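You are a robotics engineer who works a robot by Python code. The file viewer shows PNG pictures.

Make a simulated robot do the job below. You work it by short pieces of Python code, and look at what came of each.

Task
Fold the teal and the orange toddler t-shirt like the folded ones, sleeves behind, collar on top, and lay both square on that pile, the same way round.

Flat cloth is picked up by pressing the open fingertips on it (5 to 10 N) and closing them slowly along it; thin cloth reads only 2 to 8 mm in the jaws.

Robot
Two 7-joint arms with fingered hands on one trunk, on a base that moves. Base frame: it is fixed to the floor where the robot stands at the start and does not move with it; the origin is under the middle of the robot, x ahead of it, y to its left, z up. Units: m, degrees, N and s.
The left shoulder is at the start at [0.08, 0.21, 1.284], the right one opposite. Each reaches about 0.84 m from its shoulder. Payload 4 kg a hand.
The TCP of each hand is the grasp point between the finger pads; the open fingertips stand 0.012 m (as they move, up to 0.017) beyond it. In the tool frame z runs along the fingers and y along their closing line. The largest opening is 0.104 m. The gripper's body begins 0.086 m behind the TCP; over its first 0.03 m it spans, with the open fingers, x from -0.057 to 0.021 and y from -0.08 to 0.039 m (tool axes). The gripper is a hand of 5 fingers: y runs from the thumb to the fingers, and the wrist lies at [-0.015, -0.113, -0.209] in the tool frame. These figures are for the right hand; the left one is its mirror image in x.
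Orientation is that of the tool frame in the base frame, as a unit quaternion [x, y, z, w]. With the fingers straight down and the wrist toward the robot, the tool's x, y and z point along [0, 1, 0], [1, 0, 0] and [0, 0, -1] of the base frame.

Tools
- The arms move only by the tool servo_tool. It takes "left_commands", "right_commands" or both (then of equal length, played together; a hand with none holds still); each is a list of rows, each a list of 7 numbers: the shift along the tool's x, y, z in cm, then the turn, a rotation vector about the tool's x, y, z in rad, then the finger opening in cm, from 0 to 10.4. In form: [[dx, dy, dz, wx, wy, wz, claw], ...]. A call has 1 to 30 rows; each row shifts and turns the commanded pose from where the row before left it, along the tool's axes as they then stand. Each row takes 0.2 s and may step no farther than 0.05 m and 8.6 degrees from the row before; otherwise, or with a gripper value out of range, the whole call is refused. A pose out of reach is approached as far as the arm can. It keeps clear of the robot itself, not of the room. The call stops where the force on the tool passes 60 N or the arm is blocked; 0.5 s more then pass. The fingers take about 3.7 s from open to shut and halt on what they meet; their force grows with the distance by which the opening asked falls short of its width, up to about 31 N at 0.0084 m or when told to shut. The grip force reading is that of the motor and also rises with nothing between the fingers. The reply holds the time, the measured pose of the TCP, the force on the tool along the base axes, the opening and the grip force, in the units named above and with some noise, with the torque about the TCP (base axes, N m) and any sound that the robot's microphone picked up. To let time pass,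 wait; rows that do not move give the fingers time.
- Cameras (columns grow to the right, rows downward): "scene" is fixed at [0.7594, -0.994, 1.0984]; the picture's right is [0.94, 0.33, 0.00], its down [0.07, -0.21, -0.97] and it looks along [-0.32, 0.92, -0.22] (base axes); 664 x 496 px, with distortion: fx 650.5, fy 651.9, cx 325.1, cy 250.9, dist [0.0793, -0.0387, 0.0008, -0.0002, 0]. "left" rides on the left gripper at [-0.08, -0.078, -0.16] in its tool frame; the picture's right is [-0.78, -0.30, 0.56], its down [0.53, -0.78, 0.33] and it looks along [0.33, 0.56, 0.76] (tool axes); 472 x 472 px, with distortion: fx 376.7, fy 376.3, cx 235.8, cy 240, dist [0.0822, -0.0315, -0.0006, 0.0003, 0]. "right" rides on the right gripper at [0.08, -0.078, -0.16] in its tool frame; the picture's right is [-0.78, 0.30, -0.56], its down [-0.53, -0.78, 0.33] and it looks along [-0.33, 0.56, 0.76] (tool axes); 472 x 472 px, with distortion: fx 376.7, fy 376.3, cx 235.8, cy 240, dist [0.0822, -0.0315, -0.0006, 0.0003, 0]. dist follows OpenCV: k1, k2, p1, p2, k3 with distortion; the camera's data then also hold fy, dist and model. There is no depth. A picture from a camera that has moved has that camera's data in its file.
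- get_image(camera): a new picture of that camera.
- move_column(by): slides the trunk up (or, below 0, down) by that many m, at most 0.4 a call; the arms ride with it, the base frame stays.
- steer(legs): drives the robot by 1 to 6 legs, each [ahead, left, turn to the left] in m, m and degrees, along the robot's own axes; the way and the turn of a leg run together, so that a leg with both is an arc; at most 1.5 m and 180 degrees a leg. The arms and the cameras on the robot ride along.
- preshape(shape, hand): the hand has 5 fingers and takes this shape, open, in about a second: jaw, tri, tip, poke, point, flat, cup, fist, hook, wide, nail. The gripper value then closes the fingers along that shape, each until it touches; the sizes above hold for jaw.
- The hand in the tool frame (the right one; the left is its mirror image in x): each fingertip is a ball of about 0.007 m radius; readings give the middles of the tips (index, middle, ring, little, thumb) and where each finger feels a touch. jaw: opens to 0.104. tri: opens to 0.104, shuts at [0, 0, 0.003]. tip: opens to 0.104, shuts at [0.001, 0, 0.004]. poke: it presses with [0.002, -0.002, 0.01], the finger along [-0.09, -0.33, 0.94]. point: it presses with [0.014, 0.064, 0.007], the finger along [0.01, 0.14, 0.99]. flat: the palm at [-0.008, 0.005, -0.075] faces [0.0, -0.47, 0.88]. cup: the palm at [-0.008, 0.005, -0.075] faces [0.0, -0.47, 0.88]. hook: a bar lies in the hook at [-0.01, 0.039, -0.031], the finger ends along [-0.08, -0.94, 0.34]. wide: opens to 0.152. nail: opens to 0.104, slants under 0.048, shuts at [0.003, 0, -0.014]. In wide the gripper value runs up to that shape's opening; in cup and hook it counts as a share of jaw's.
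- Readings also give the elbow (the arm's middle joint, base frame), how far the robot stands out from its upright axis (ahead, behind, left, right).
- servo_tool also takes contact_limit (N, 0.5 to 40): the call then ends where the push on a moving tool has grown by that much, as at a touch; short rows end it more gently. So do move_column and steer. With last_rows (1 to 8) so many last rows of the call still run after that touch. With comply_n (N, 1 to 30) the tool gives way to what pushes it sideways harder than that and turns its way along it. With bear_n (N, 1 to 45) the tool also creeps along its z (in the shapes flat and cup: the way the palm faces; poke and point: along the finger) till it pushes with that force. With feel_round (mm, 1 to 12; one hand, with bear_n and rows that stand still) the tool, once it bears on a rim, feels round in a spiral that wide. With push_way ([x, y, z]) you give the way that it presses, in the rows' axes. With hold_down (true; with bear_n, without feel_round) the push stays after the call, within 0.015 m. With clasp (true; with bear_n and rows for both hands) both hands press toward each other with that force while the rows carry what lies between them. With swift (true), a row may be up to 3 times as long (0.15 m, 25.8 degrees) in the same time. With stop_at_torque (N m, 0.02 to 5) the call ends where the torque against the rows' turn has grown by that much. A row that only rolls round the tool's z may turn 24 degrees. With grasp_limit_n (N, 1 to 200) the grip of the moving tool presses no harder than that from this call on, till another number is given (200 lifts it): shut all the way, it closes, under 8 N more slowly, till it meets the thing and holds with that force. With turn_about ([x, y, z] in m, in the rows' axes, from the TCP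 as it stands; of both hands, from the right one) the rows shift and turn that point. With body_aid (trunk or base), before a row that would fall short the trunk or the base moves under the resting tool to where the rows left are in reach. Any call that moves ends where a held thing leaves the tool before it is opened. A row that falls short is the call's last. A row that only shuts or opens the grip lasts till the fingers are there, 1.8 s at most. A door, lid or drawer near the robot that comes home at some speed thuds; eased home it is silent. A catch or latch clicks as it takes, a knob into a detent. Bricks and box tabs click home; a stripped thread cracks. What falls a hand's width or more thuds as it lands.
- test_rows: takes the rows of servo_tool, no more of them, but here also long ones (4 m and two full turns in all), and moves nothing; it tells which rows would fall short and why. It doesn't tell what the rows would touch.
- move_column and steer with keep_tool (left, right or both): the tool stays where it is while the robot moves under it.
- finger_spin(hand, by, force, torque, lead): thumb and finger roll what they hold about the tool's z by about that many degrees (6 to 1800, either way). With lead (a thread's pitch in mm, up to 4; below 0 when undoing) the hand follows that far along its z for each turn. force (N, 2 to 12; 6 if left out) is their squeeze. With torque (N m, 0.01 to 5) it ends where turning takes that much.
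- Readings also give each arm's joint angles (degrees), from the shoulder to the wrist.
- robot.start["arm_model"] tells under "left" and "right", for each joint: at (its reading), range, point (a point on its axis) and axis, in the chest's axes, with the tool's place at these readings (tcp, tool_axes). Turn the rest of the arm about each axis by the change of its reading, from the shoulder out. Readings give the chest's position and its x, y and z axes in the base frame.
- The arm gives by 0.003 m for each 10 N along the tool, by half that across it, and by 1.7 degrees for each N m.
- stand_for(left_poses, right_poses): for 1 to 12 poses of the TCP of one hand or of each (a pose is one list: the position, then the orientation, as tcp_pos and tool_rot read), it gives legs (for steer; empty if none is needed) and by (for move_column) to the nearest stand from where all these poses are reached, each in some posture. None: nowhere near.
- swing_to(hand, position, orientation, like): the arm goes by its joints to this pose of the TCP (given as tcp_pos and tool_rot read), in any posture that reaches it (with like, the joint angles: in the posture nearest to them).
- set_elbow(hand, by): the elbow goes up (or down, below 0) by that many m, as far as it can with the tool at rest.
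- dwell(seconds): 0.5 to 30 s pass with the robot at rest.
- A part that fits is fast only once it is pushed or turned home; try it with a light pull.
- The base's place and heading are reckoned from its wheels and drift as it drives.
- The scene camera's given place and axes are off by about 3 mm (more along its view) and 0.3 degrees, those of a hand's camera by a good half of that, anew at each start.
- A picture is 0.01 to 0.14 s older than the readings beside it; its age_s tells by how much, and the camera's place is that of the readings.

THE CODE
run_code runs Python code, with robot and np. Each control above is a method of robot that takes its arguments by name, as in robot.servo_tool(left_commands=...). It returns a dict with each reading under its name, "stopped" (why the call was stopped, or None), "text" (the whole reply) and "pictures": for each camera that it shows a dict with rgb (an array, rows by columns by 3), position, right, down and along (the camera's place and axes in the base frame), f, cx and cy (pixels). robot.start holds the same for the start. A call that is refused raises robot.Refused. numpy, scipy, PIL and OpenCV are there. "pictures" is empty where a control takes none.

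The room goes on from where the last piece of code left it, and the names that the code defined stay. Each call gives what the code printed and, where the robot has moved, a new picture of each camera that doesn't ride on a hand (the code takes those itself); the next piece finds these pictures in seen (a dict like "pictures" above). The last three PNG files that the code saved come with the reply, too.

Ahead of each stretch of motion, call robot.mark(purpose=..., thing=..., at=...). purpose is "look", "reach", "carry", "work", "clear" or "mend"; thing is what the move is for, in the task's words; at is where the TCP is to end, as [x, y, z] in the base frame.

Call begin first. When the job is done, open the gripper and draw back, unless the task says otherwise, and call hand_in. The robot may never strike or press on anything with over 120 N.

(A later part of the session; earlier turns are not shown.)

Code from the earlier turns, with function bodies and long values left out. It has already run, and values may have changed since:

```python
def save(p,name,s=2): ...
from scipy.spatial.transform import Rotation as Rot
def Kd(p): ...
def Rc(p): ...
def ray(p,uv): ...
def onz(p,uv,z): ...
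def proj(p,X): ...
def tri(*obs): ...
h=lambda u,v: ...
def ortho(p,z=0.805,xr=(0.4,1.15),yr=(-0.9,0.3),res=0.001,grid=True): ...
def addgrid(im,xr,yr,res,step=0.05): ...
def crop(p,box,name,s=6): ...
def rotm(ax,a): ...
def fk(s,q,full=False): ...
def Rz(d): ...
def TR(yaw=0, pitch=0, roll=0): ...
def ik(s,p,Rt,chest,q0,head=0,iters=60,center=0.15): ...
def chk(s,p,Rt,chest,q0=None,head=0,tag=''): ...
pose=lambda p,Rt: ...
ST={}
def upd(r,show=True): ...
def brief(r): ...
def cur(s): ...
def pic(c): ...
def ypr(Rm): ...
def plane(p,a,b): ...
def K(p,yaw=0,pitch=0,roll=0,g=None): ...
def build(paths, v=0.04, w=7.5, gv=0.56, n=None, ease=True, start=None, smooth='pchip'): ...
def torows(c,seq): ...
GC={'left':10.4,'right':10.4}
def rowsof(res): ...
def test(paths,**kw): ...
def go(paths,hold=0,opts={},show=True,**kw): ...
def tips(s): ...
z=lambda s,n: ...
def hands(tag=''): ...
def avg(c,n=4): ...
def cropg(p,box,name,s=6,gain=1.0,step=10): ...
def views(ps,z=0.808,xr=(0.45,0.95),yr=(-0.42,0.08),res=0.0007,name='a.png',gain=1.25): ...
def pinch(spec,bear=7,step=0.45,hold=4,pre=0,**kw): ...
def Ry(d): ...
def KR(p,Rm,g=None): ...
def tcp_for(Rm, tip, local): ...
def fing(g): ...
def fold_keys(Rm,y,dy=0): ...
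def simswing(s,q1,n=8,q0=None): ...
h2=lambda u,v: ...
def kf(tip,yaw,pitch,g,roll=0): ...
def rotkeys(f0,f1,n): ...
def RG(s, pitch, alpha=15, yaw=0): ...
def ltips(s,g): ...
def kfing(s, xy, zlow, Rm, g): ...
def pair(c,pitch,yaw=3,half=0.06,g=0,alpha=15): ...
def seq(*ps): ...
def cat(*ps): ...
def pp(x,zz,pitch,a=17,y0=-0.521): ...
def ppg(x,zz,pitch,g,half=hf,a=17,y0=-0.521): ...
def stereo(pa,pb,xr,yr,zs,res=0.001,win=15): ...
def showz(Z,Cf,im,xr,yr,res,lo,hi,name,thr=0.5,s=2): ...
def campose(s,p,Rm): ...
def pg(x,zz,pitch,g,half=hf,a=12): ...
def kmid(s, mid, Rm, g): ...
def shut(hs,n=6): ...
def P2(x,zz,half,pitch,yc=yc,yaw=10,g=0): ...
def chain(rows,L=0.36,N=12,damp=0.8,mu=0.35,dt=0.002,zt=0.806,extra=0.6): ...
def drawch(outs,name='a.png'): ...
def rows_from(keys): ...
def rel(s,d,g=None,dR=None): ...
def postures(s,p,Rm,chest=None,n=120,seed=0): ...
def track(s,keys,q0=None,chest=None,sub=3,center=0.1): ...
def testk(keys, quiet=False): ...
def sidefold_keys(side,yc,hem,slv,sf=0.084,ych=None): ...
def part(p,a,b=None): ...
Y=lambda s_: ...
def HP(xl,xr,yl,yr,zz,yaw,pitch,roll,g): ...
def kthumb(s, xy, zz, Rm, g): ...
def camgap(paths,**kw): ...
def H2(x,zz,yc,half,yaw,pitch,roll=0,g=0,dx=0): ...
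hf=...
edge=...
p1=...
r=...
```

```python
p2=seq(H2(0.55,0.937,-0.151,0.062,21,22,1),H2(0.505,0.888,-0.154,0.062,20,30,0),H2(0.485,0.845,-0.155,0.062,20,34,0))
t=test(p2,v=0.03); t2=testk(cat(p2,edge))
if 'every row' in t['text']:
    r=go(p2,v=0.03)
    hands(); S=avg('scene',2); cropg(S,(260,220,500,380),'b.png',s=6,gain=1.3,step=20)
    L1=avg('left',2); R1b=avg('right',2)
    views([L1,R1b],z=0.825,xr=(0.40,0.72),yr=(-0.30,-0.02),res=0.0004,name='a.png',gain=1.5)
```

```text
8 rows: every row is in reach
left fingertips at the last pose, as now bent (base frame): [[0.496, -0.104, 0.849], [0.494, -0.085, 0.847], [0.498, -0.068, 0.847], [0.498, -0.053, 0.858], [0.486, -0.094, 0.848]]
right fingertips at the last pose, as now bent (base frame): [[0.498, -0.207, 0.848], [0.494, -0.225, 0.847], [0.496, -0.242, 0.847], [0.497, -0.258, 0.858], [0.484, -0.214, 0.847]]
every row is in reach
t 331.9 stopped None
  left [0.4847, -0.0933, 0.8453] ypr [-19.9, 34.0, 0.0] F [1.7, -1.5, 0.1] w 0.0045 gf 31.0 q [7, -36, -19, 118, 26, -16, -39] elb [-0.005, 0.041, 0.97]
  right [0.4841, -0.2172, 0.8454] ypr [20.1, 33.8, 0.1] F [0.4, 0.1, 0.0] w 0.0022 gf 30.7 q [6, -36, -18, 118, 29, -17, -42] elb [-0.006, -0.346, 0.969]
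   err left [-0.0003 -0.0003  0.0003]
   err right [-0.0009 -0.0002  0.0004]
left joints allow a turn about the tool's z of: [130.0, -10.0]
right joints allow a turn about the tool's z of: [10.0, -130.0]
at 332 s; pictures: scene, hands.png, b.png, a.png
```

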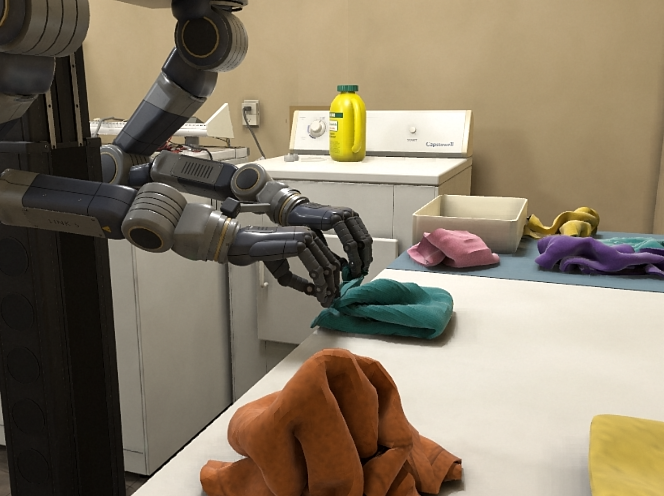

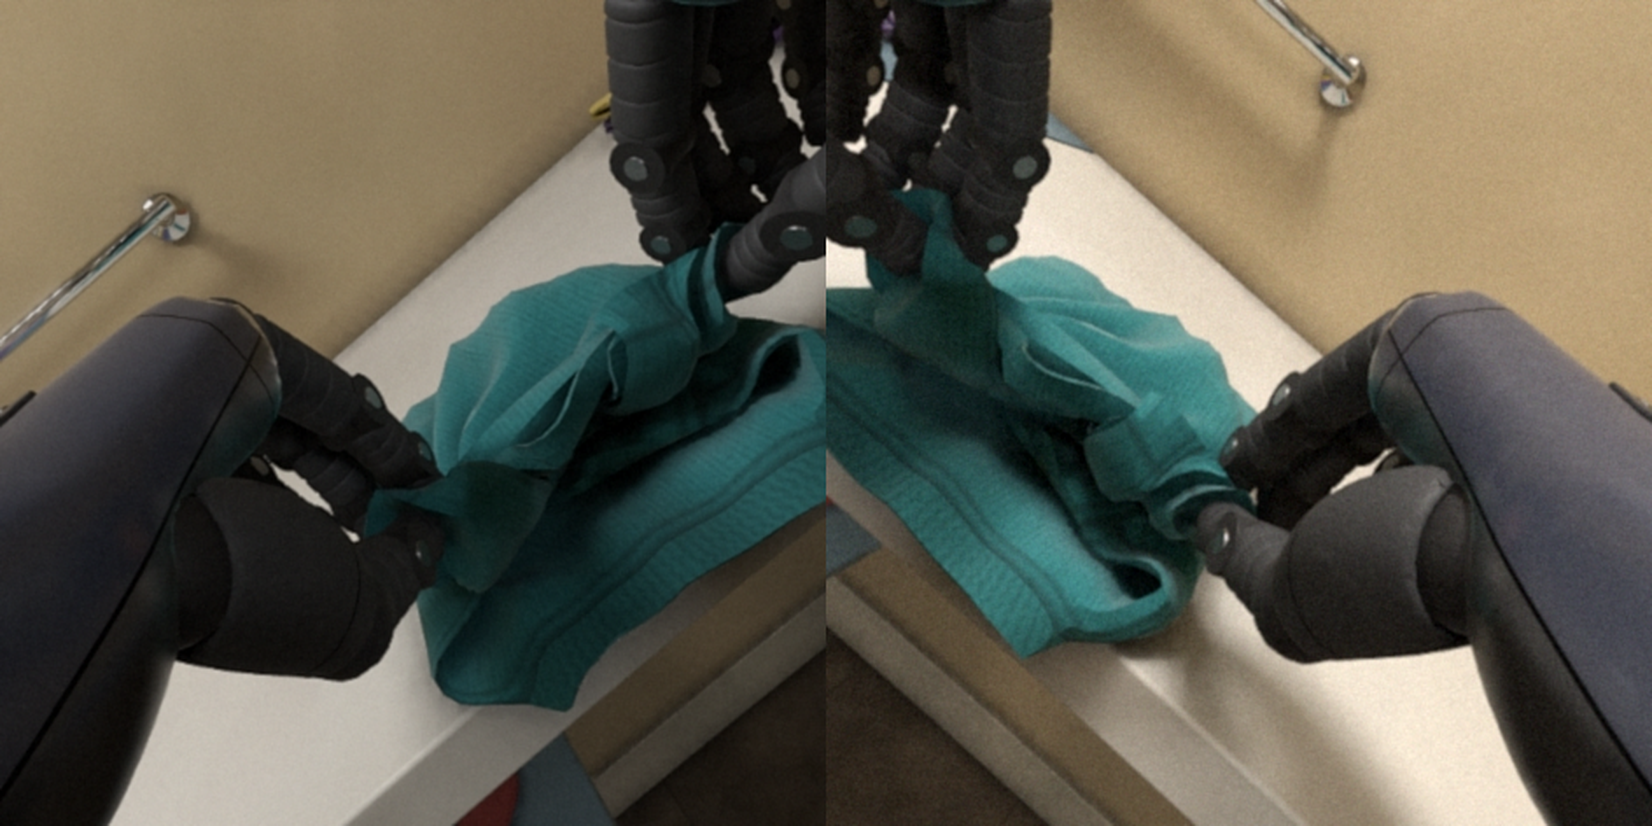

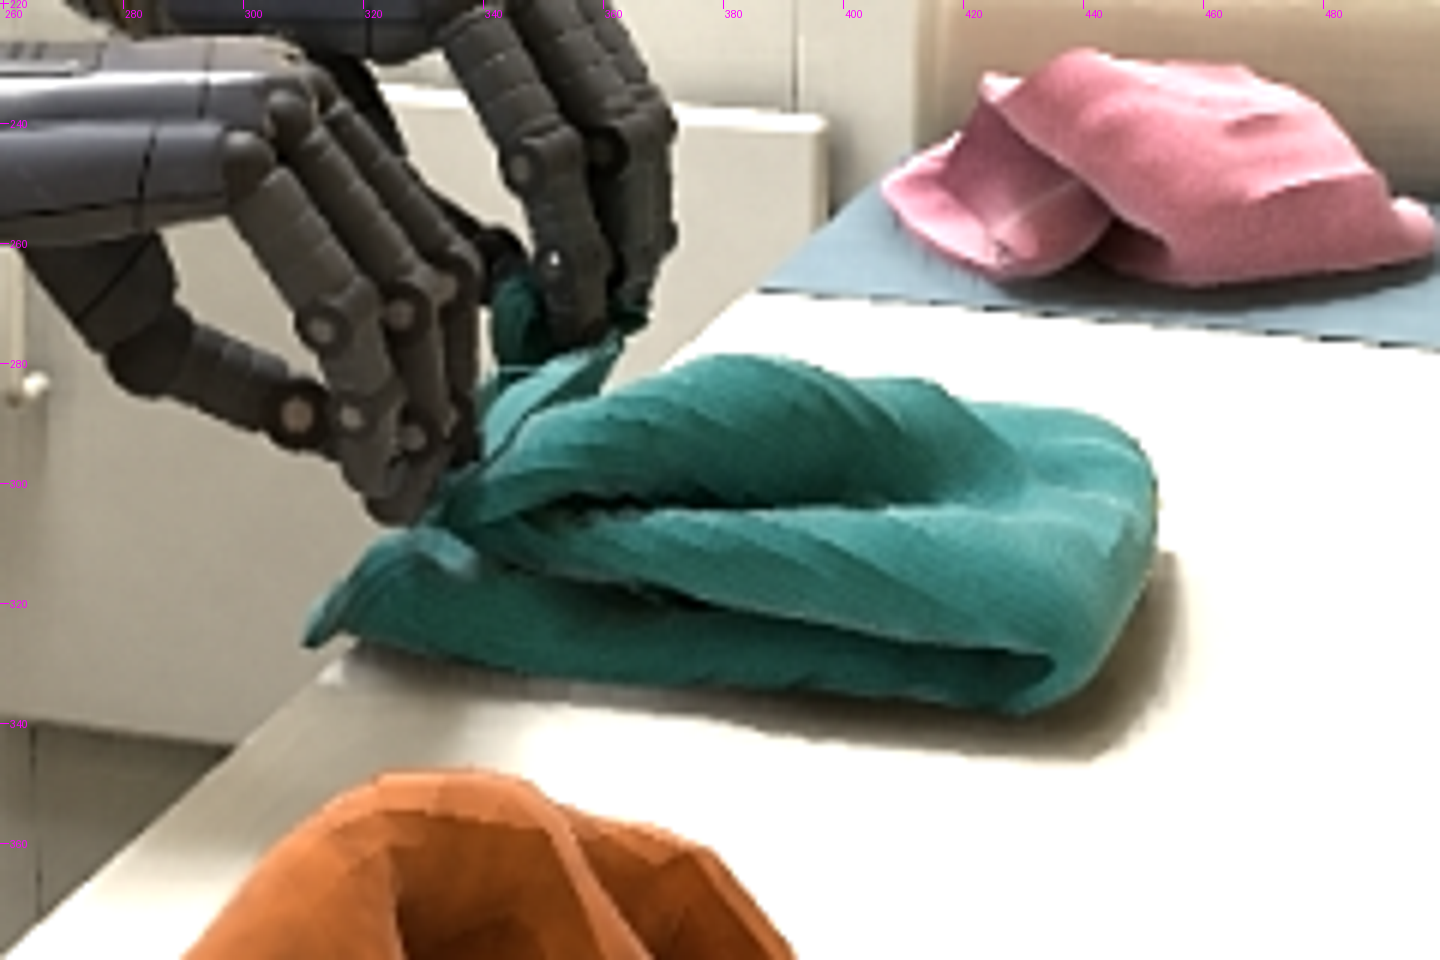

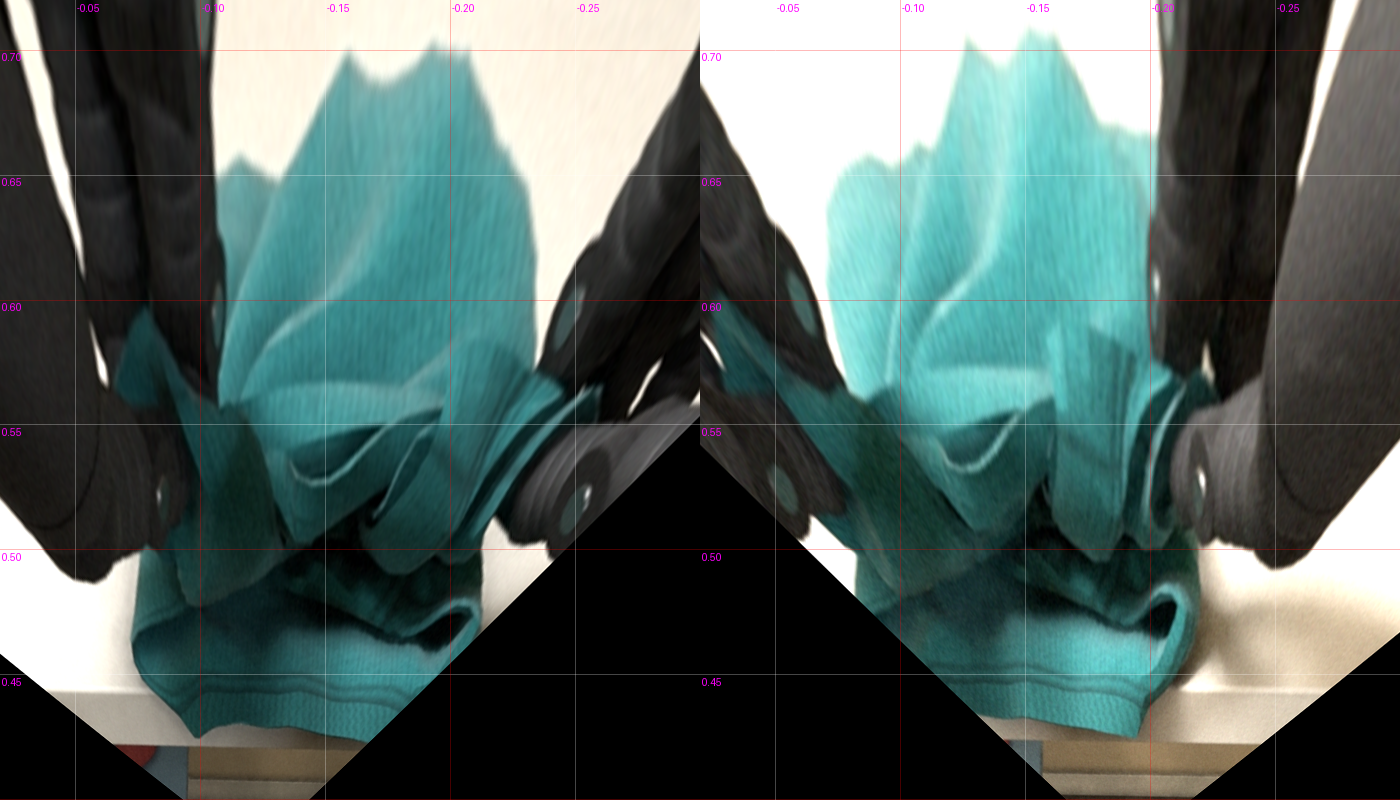

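```python
hl=lambda u,v:h2(u,v); hr=lambda u,v:h2(u,v)
print('right collar tip',tri((R1b,h2(1025,657)),(S,(310,326.5))))
print('right flap loop top',tri((R1b,h2(1150,553)),(L1,h2(790,328))))
print('left collar tip',[onz(L1,h2(568,710),zz).round(3) for zz in (0.80,0.81)])
print('left corner',[onz(L1,h2(437,680),zz).round(3) for zz in (0.81,0.82)])
print('right corner',[onz(R1b,h2(1160,637),zz).round(3) for zz in (0.81,0.82)],[onz(R1b,h2(1197,585),zz).round(3) for zz in (0.81,0.82)])
print('table edge',onz(L1,h2(345,822),0.801).round(3),onz(L1,h2(465,712),0.801).round(3),onz(R1b,h2(1310,822),0.801).round(3),onz(R1b,h2(1125,655),0.801).round(3))
print('fold far',[onz(S,uv,zz).round(3) for uv,zz in [((430,338),0.803),((441,333),0.812),((452,303),0.82),((448,293),0.825)]])
print('ridge',tri((S,(383,278)),(R1b,h2(1030,257))))
```

```text
right collar tip (array([ 0.56330644, -0.4315961 ,  0.91163068]), [0.0264, 0.0264])
right flap loop top (array([ 0.28373268, -0.13249987,  0.93431871]), [0.0297, 0.0297])
left collar tip [array([ 0.45 , -0.094,  0.8  ]), array([ 0.44 , -0.096,  0.81 ])]
left corner [array([ 0.482, -0.067,  0.81 ]), array([ 0.468, -0.071,  0.82 ])]
right corner [array([-0.757,  0.81 ,  0.81 ]), array([-0.672,  0.73 ,  0.82 ])] [array([-0.344,  0.4  ,  0.81 ]), array([-0.292,  0.353,  0.82 ])]
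table edge [ 0.473 -0.022  0.801] [ 0.474 -0.069  0.801] [-1.457  2.097  0.801] [-1.53   1.528  0.801]
fold far [array([ 0.626, -0.202,  0.803]), array([ 0.64 , -0.203,  0.812]), array([ 0.638, -0.097,  0.82 ]), array([ 0.628, -0.066,  0.825])]
ridge (array([ 0.58192219, -0.31902354,  0.96777834]), [0.0576, 0.0576])
at 332 s; pictures: none, as the robot has not moved
```

```python
hl=lambda u,v:(u/1.75,v/1.75); hr=lambda u,v:((u-826)/1.75,v/1.75)
print('right collar tip',tri((R1b,hr(1025,657)),(S,(310,326.5))))
print('right flap loop top',tri((R1b,hr(1150,553)),(L1,hl(790,328))))
print('right corner',[onz(R1b,hr(1160,637),zz).round(3) for zz in (0.81,0.82)],[onz(R1b,hr(1197,585),zz).round(3) for zz in (0.81,0.82)])
print('table edge',onz(R1b,hr(1310,822),0.801).round(3),onz(R1b,hr(1125,655),0.801).round(3))
print('ridge',tri((S,(383,278)),(R1b,hr(1030,257))))
views([L1,R1b],z=0.81,xr=(0.42,0.56),yr=(-0.26,-0.04),res=0.0003,name='a.png',gain=1.8)
```

```text
right collar tip (array([ 0.45801443, -0.19412868,  0.79520827]), [0.0014, 0.0014])
right flap loop top (array([ 0.46221407, -0.20123976,  0.83811229]), [0.0024, 0.0024])
right corner [array([ 0.48 , -0.221,  0.81 ]), array([ 0.467, -0.219,  0.82 ])] [array([ 0.515, -0.224,  0.81 ]), array([ 0.499, -0.221,  0.82 ])]
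table edge [ 0.475 -0.29   0.801] [ 0.475 -0.217  0.801]
ridge (array([ 0.53884924, -0.10160451,  0.85067305]), [0.0018, 0.0018])
at 332 s; pictures: a.png
```

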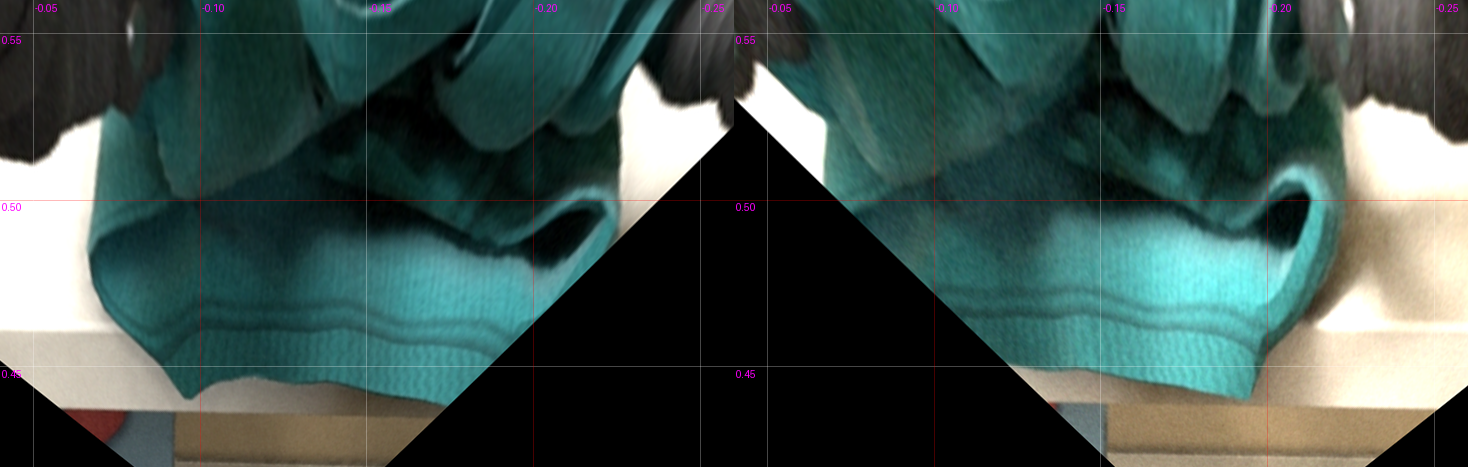

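```python
p3=seq(H2(0.486,0.840,-0.145,0.063,20,36,0),H2(0.484,0.838,-0.145,0.063,20,36,0,1.4),H2(0.468,0.838,-0.145,0.063,20,34,0,2.4),H2(0.452,0.842,-0.145,0.064,19,32,0,2.6),H2(0.46,0.89,-0.145,0.07,17,28,0,4.0))
t=test(p3,v=0.02); camgap(p3,v=0.02)
if 'every row' in t['text']:
    robot.mark(purpose='clear',thing='teal t-shirt hem',at=[0.46,-0.145,0.89])
    r=go(p3,v=0.02)
    hands(); S=avg('scene',2); cropg(S,(260,220,500,380),'b.png',s=6,gain=1.3,step=20)
    L1=avg('left',2); R1b=avg('right',2)
    views([L1,R1b],z=0.825,xr=(0.40,0.72),yr=(-0.30,-0.02),res=0.0004,name='a.png',gain=1.5)
```

```text
10 rows: every row is in reach
left fingertips at the last pose, as now bent (base frame): [[0.473, -0.085, 0.892], [0.469, -0.066, 0.891], [0.472, -0.049, 0.891], [0.473, -0.034, 0.903], [0.462, -0.076, 0.893]]
right fingertips at the last pose, as now bent (base frame): [[0.474, -0.205, 0.891], [0.469, -0.224, 0.891], [0.471, -0.241, 0.891], [0.471, -0.256, 0.902], [0.461, -0.212, 0.891]]
camera gap [0.082 0.083 0.083 0.083 0.082 0.08  0.074 0.072 0.071 0.071]
t 335.0 stopped None
  left [0.4599, -0.0747, 0.8897] ypr [-17.2, 28.0, -0.1] F [0.3, -0.9, -2.2] w 0.0384 gf 0.0 q [20, -44, -27, 132, 14, -31, -36] elb [-0.025, -0.01, 0.999]
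  right [0.4599, -0.2143, 0.8901] ypr [16.7, 28.2, -0.1] F [0.7, -0.5, -0.3] w 0.0395 gf 0.1 q [19, -44, -32, 130, 2, -29, -26] elb [-0.026, -0.301, 0.995]
   err left [-0.0001  0.0003 -0.0003]
   err right [-0.0001  0.0007  0.0001]
left joints allow a turn about the tool's z of: [110.0, 0.0]
right joints allow a turn about the tool's z of: [0.0, -110.0]
at 335 s; pictures: scene, hands.png, b.png, a.png
```

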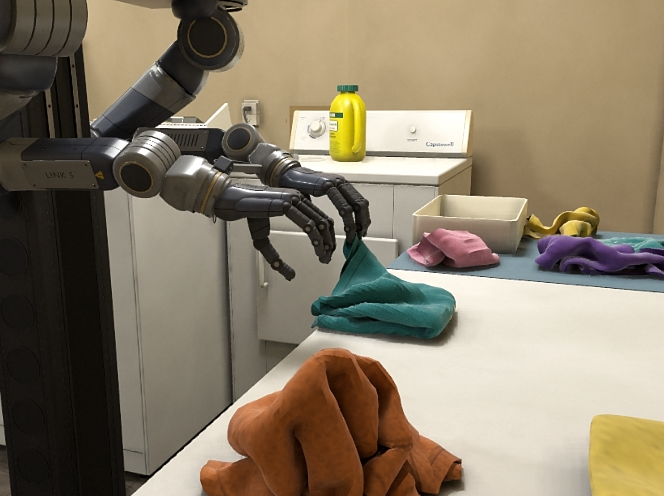

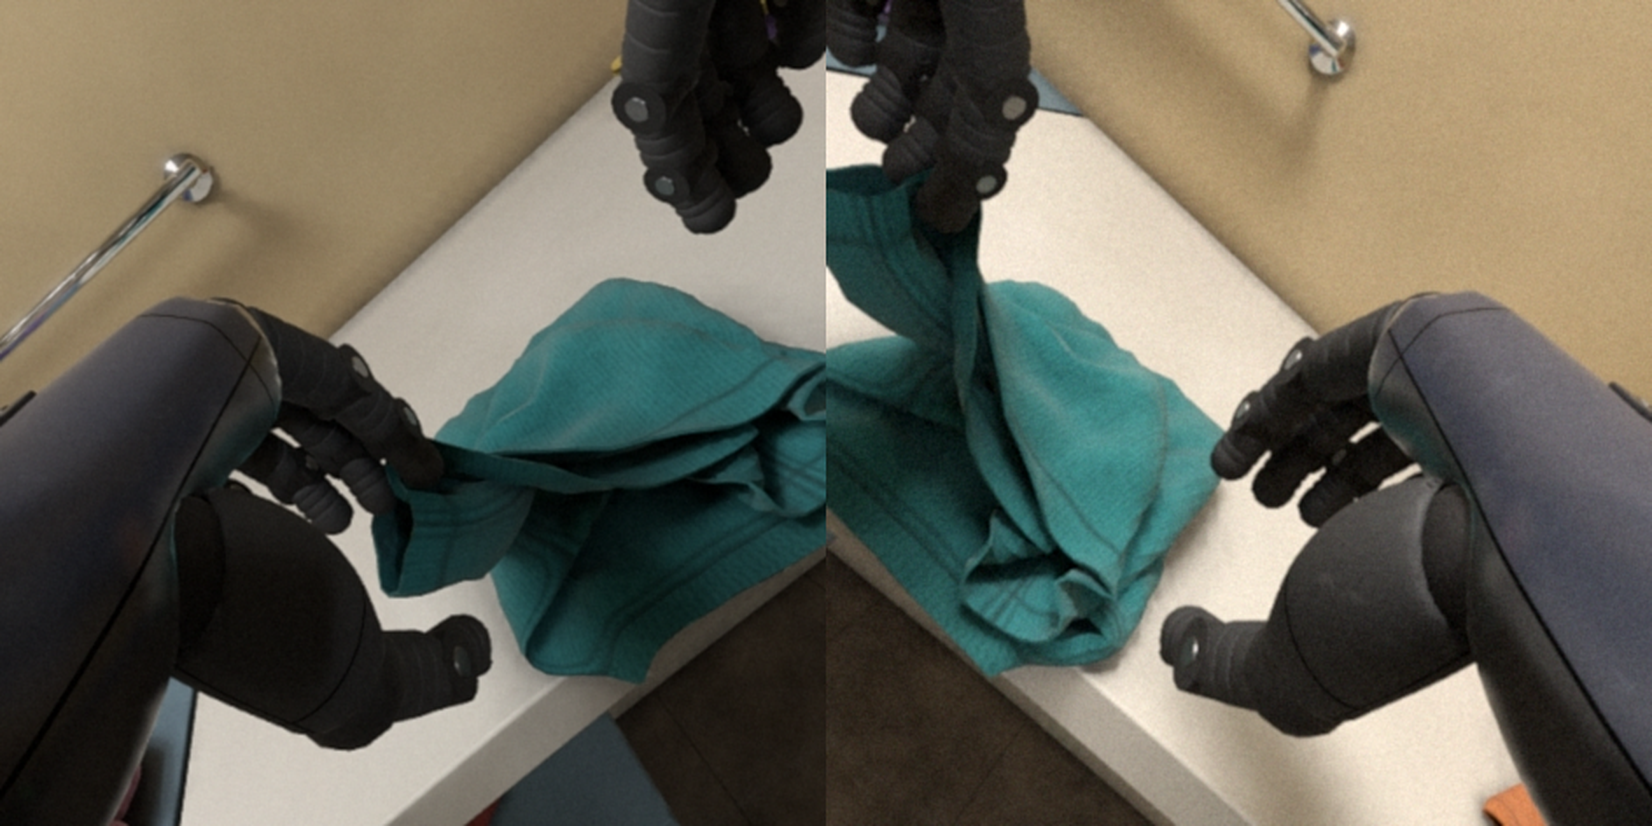

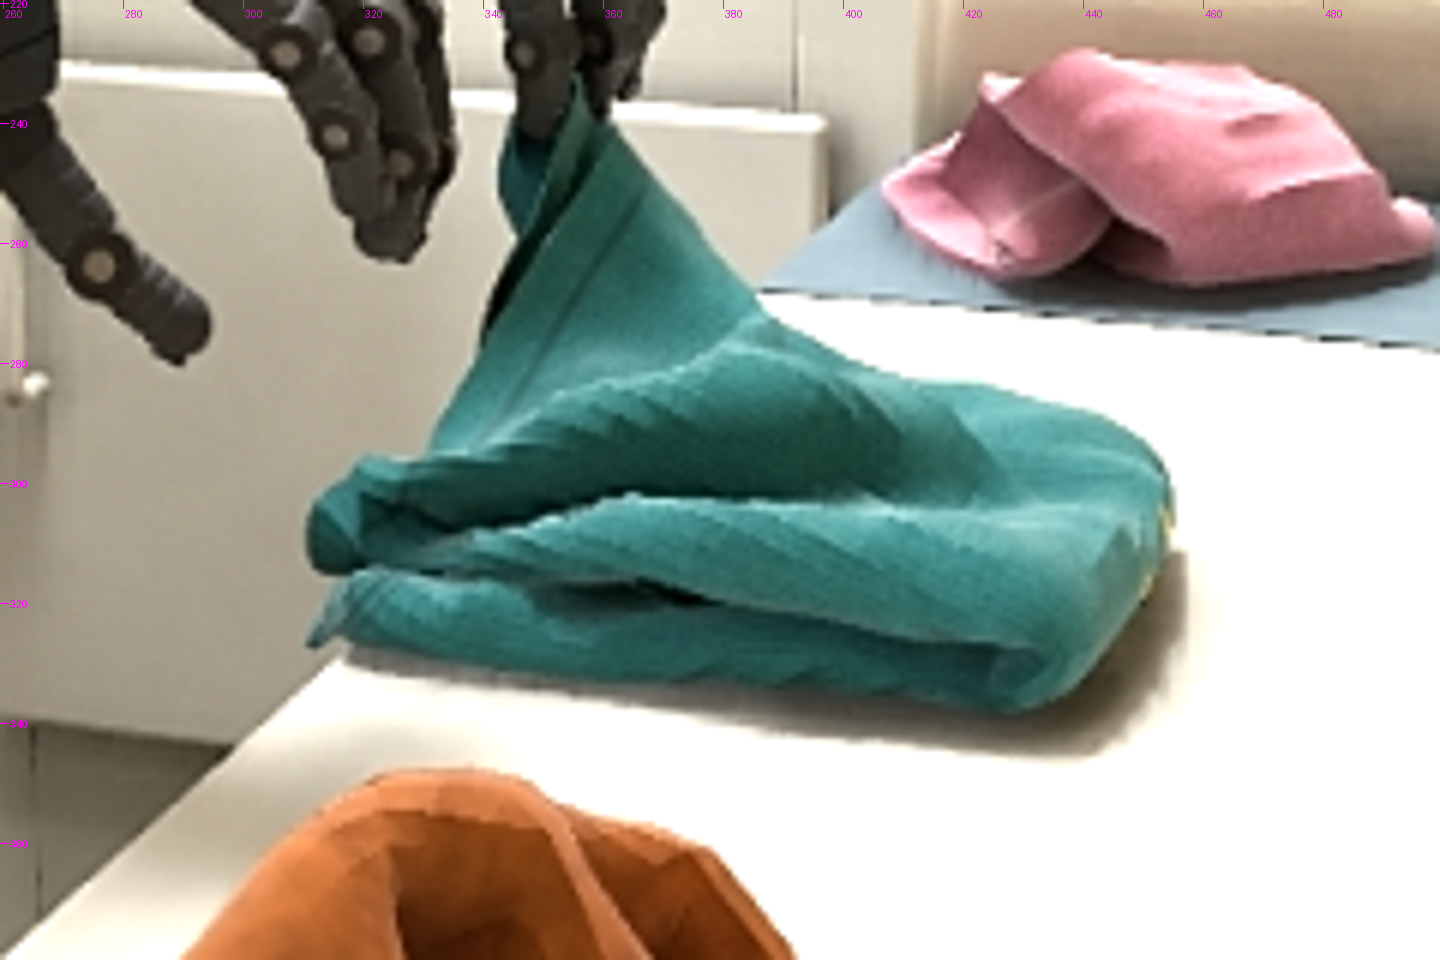

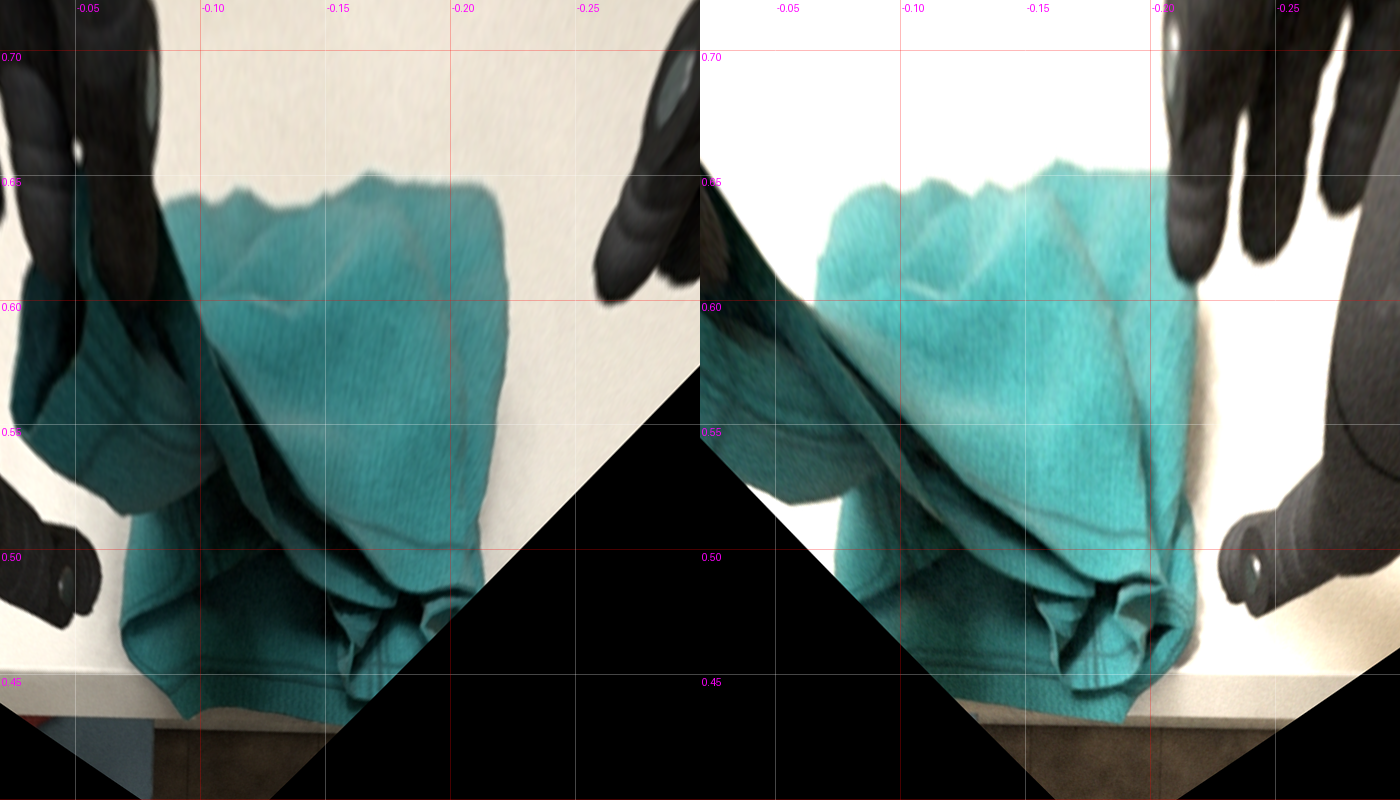

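```python
L1=avg('left',5); R1b=avg('right',5)
cropg(L1,(170,210,340,360),'a.png',s=6,gain=2.4); cropg(R1b,(0,40,150,230),'b.png',s=5,gain=2.2)
print(ST['left_fingertips'],ST.get('left_touch')); print(tips('left'))
```

```text
[[-0.0062, 0.0271, 0.004], [0.0107, 0.0269, 0.0037], [0.0284, 0.0273, -0.0002], [0.0436, 0.0286, -0.0118], [-0.0003, -0.0281, 0.0032]] [[-0.0029, 0.0145, 0.0123], None, None, None, None]
[[ 0.4827 -0.0882  0.8989]
 [ 0.4874 -0.072   0.899 ]
 [ 0.4912 -0.0547  0.9027]
 [ 0.4916 -0.0389  0.9135]
 [ 0.4375 -0.0681  0.8737]]
at 335 s; pictures: a.png, b.png
```

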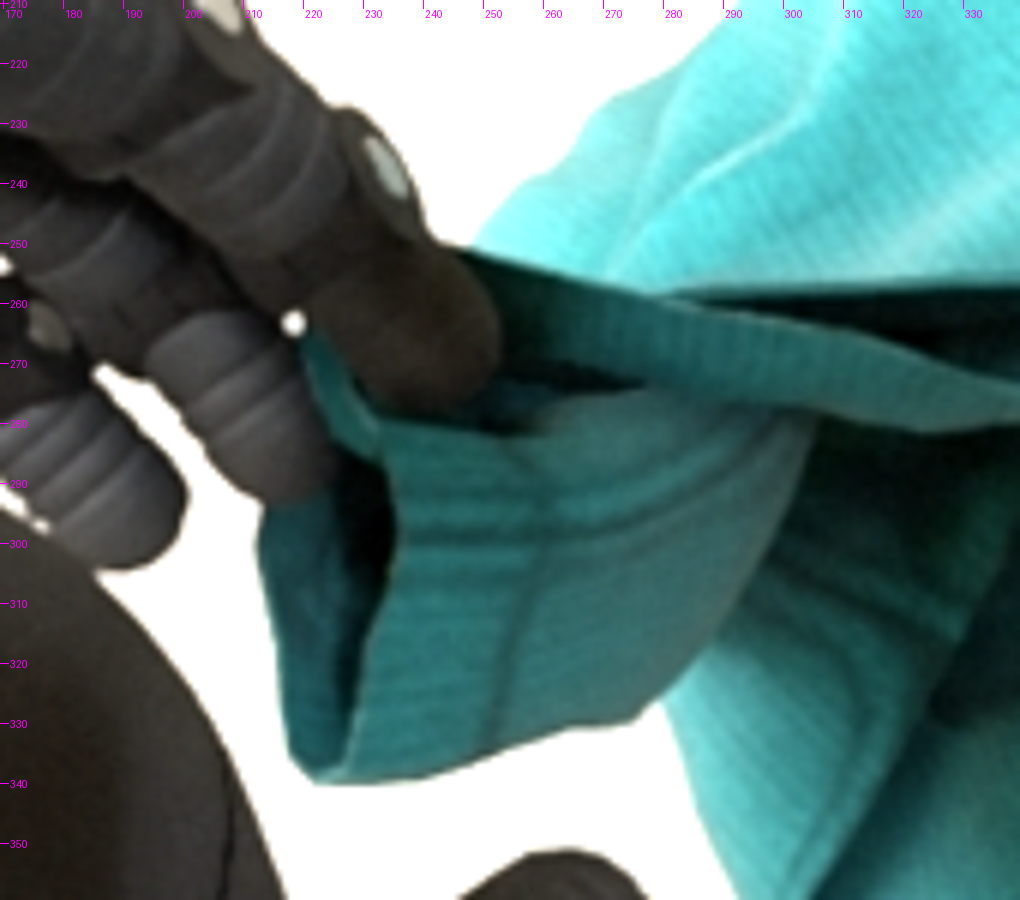

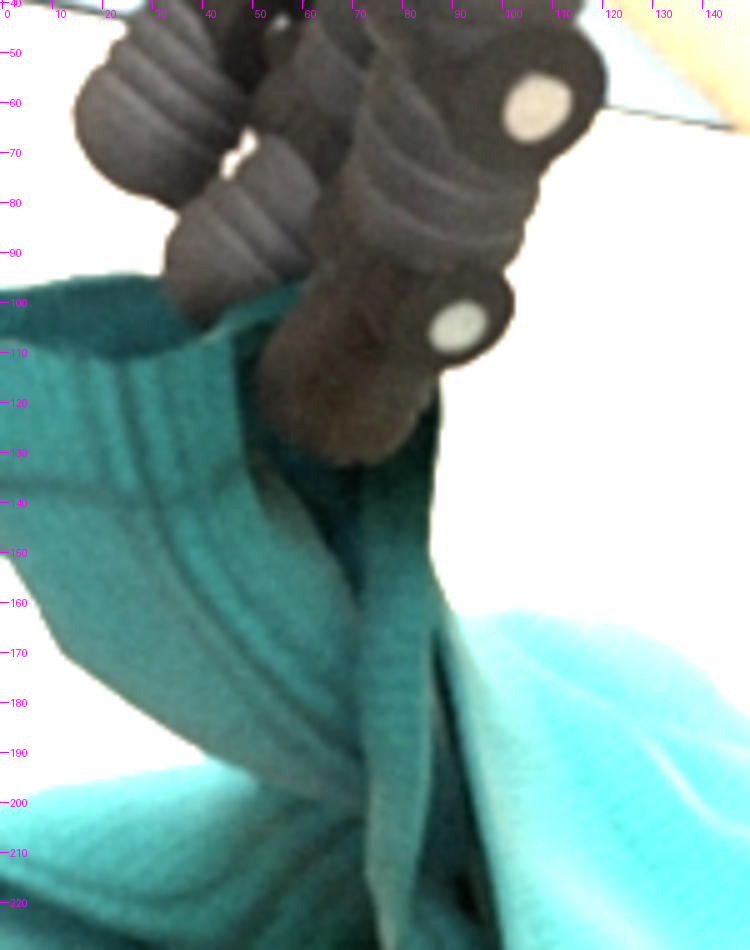

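```python
robot.mark(purpose='mend',thing='teal t-shirt left hem corner',at=[0.447,-0.072,0.836])
r=go({'left':[K((0.447,-0.072,0.838),-17,22,0,3.9)]},v=0.025)
r=upd(robot.preshape(shape='flat',hand='left')); print(ST['left_fingertips']); print(tips('left'))
hands(); S=avg('scene',2); cropg(S,(260,220,500,380),'b.png',s=6,gain=1.3,step=20)
```

```text
t 336.4 stopped None
  left [0.4473, -0.0727, 0.8382] ypr [-17.1, 22.1, -0.1] F [0.9, -0.3, -1.2] w 0.0385 gf 0.2 q [20, -44, -24, 126, 14, -30, -36] elb [-0.025, -0.01, 0.998]
  right [0.4597, -0.2144, 0.89] ypr [16.7, 28.2, -0.1] F [0.7, -0.5, -0.3] w 0.0396 gf 0.0 q [19, -44, -32, 130, 3, -29, -26] elb [-0.026, -0.301, 0.995]
   err left [ 0.0003 -0.0007  0.0002]
left joints allow a turn about the tool's z of: [110.0, 0.0]
t 337.4 stopped None
  left [0.4475, -0.0727, 0.8387] ypr [-17.1, 22.1, -0.1] F [0.9, -0.3, -1.2] w 0.096 gf 0.0 q [20, -44, -25, 126, 14, -30, -36] elb [-0.024, -0.011, 0.998]
  right [0.4597, -0.2145, 0.89] ypr [16.7, 28.2, -0.1] F [0.6, -0.4, -0.2] w 0.0396 gf 0.0 q [19, -44, -32, 130, 3, -29, -26] elb [-0.026, -0.301, 0.995]
[[-0.0106, 0.0934, -0.0202], [0.0113, 0.0994, -0.012], [0.0326, 0.0907, -0.0175], [0.054, 0.0713, -0.0309], [-0.0446, 0.054, -0.0467]]
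[[ 0.5198 -0.106   0.8926]
 [ 0.5345 -0.0877  0.8872]
 [ 0.5311 -0.0643  0.889 ]
 [ 0.5155 -0.0371  0.894 ]
 [ 0.4654 -0.1248  0.9024]]
at 338 s; pictures: scene, hands.png, b.png
```

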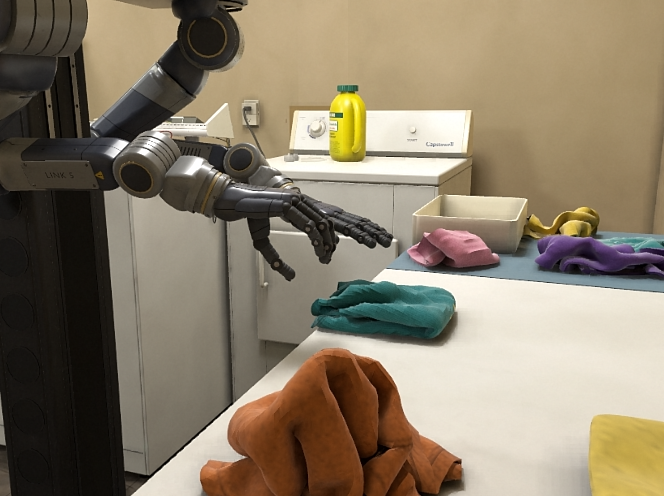

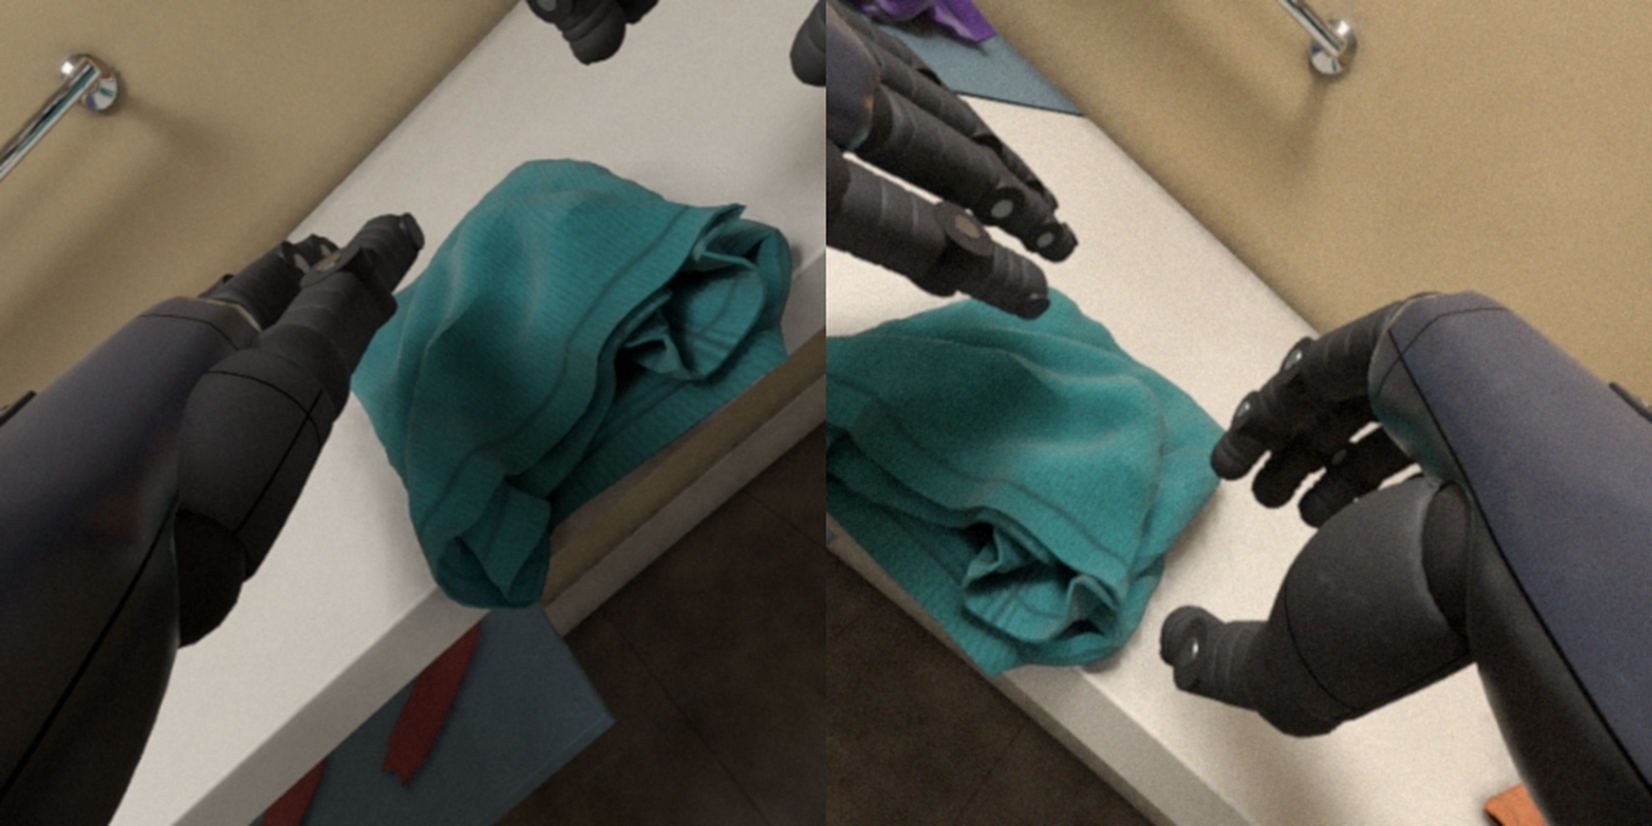

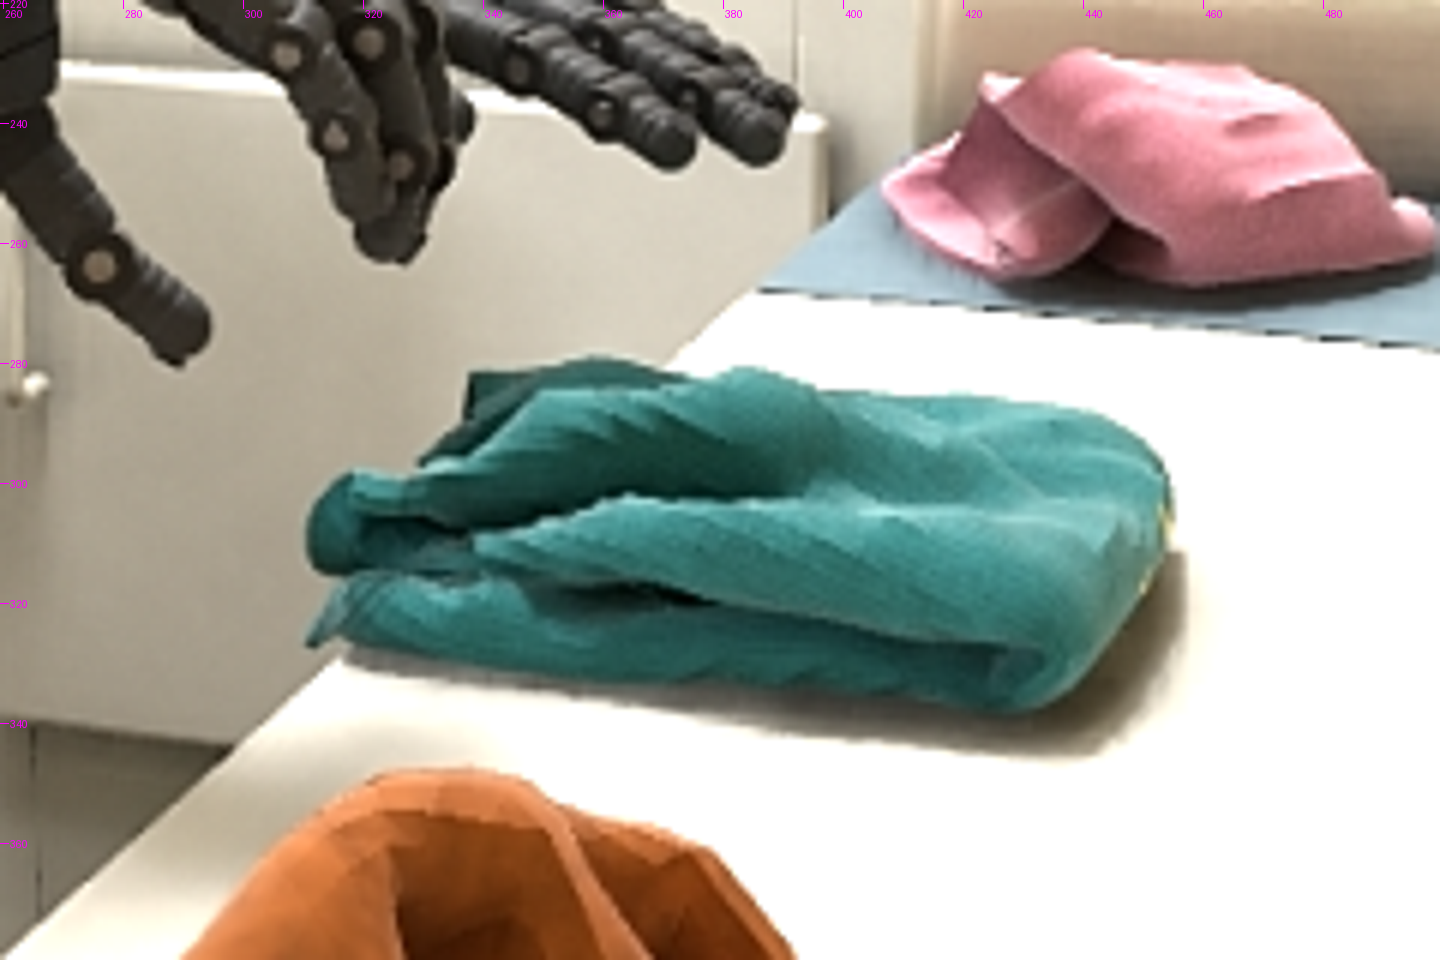

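```python
robot.mark(purpose='work',thing='teal t-shirt: press the folds flat',at=[0.558,-0.145,0.76])
r=upd(robot.preshape(shape='flat',hand='right'),False); GC['left']=GC['right']=10.4
print(ST['left_grip_width'],ST['right_grip_width'])
pp=seq(H2(0.53,0.83,-0.143,0.066,17,32,0,10.4),H2(0.558,0.81,-0.143,0.064,17,34,0,10.4),H2(0.558,0.772,-0.143,0.064,17,34,0,10.4))
t=test(pp,v=0.03); camgap(pp,v=0.03)
if 'every row' in t['text']:
    r=go(pp,v=0.03)
    r=upd(robot.servo_tool(left_commands=z('left',7),right_commands=z('right',7),bear_n=12)); print(tips('left'),tips('right'))
    S=avg('scene',1); cropg(S,(260,220,500,380),'b.png',s=6,gain=1.3,step=20)
```

```text
0.0 0.096
8 rows: every row is in reach
left fingertips at the last pose, as now bent (base frame): [[0.618, -0.109, 0.845], [0.634, -0.09, 0.847], [0.631, -0.066, 0.845], [0.614, -0.038, 0.843], [0.566, -0.122, 0.842]]
right fingertips at the last pose, as now bent (base frame): [[0.617, -0.177, 0.839], [0.635, -0.195, 0.843], [0.632, -0.218, 0.841], [0.614, -0.245, 0.837], [0.563, -0.157, 0.838]]
camera gap [0.076 0.072 0.069 0.068 0.066 0.065 0.065 0.065]
t 341.2 stopped None
  left [0.558, -0.078, 0.7708] ypr [-17.0, 33.7, 0.4] F [0.5, -0.5, -0.9] w 0.0 gf 0.1 q [7, -20, -17, 97, 32, -9, -40] elb [0.067, 0.049, 0.925]
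  right [0.5588, -0.208, 0.7718] ypr [17.4, 33.9, -0.4] F [0.4, -0.4, -0.2] w 0.0 gf 0.1 q [10, -19, -23, 96, 18, -8, -27] elb [0.07, -0.351, 0.923]
   err left [ 0.      0.001  -0.0012]
   err right [ 0.0008 -0.001  -0.0002]
left joints allow a turn about the tool's z of: [170.0, -10.0]
right joints allow a turn about the tool's z of: [10.0, 0.0]
t 343.4 stopped None
  left [0.5602, -0.0783, 0.752] ypr [-16.4, 33.8, -0.4] F [0.9, -1.4, 12.0] w 0.0 gf 0.0 q [0, -18, -12, 92, 36, -6, -41] elb [0.076, 0.0631, 0.921]
  right [0.5596, -0.2066, 0.7525] ypr [17.0, 34.2, 0.3] F [-0.3, 1.9, 7.4] w 0.0 gf 0.1 q [6, -17, -20, 91, 20, -4, -27] elb [0.078, -0.359, 0.92]
[[ 0.6204 -0.1081  0.8248]
 [ 0.6373 -0.0894  0.8271]
 [ 0.6344 -0.0661  0.8253]
 [ 0.6169 -0.0369  0.8231]
 [ 0.5682 -0.1218  0.8237]] [[ 0.618  -0.1761  0.8276]
 [ 0.6365 -0.1944  0.828 ]
 [ 0.6334 -0.2188  0.8279]
 [ 0.6153 -0.247   0.8249]
 [ 0.5665 -0.1605  0.823 ]]
at 344 s; pictures: scene, b.png
```

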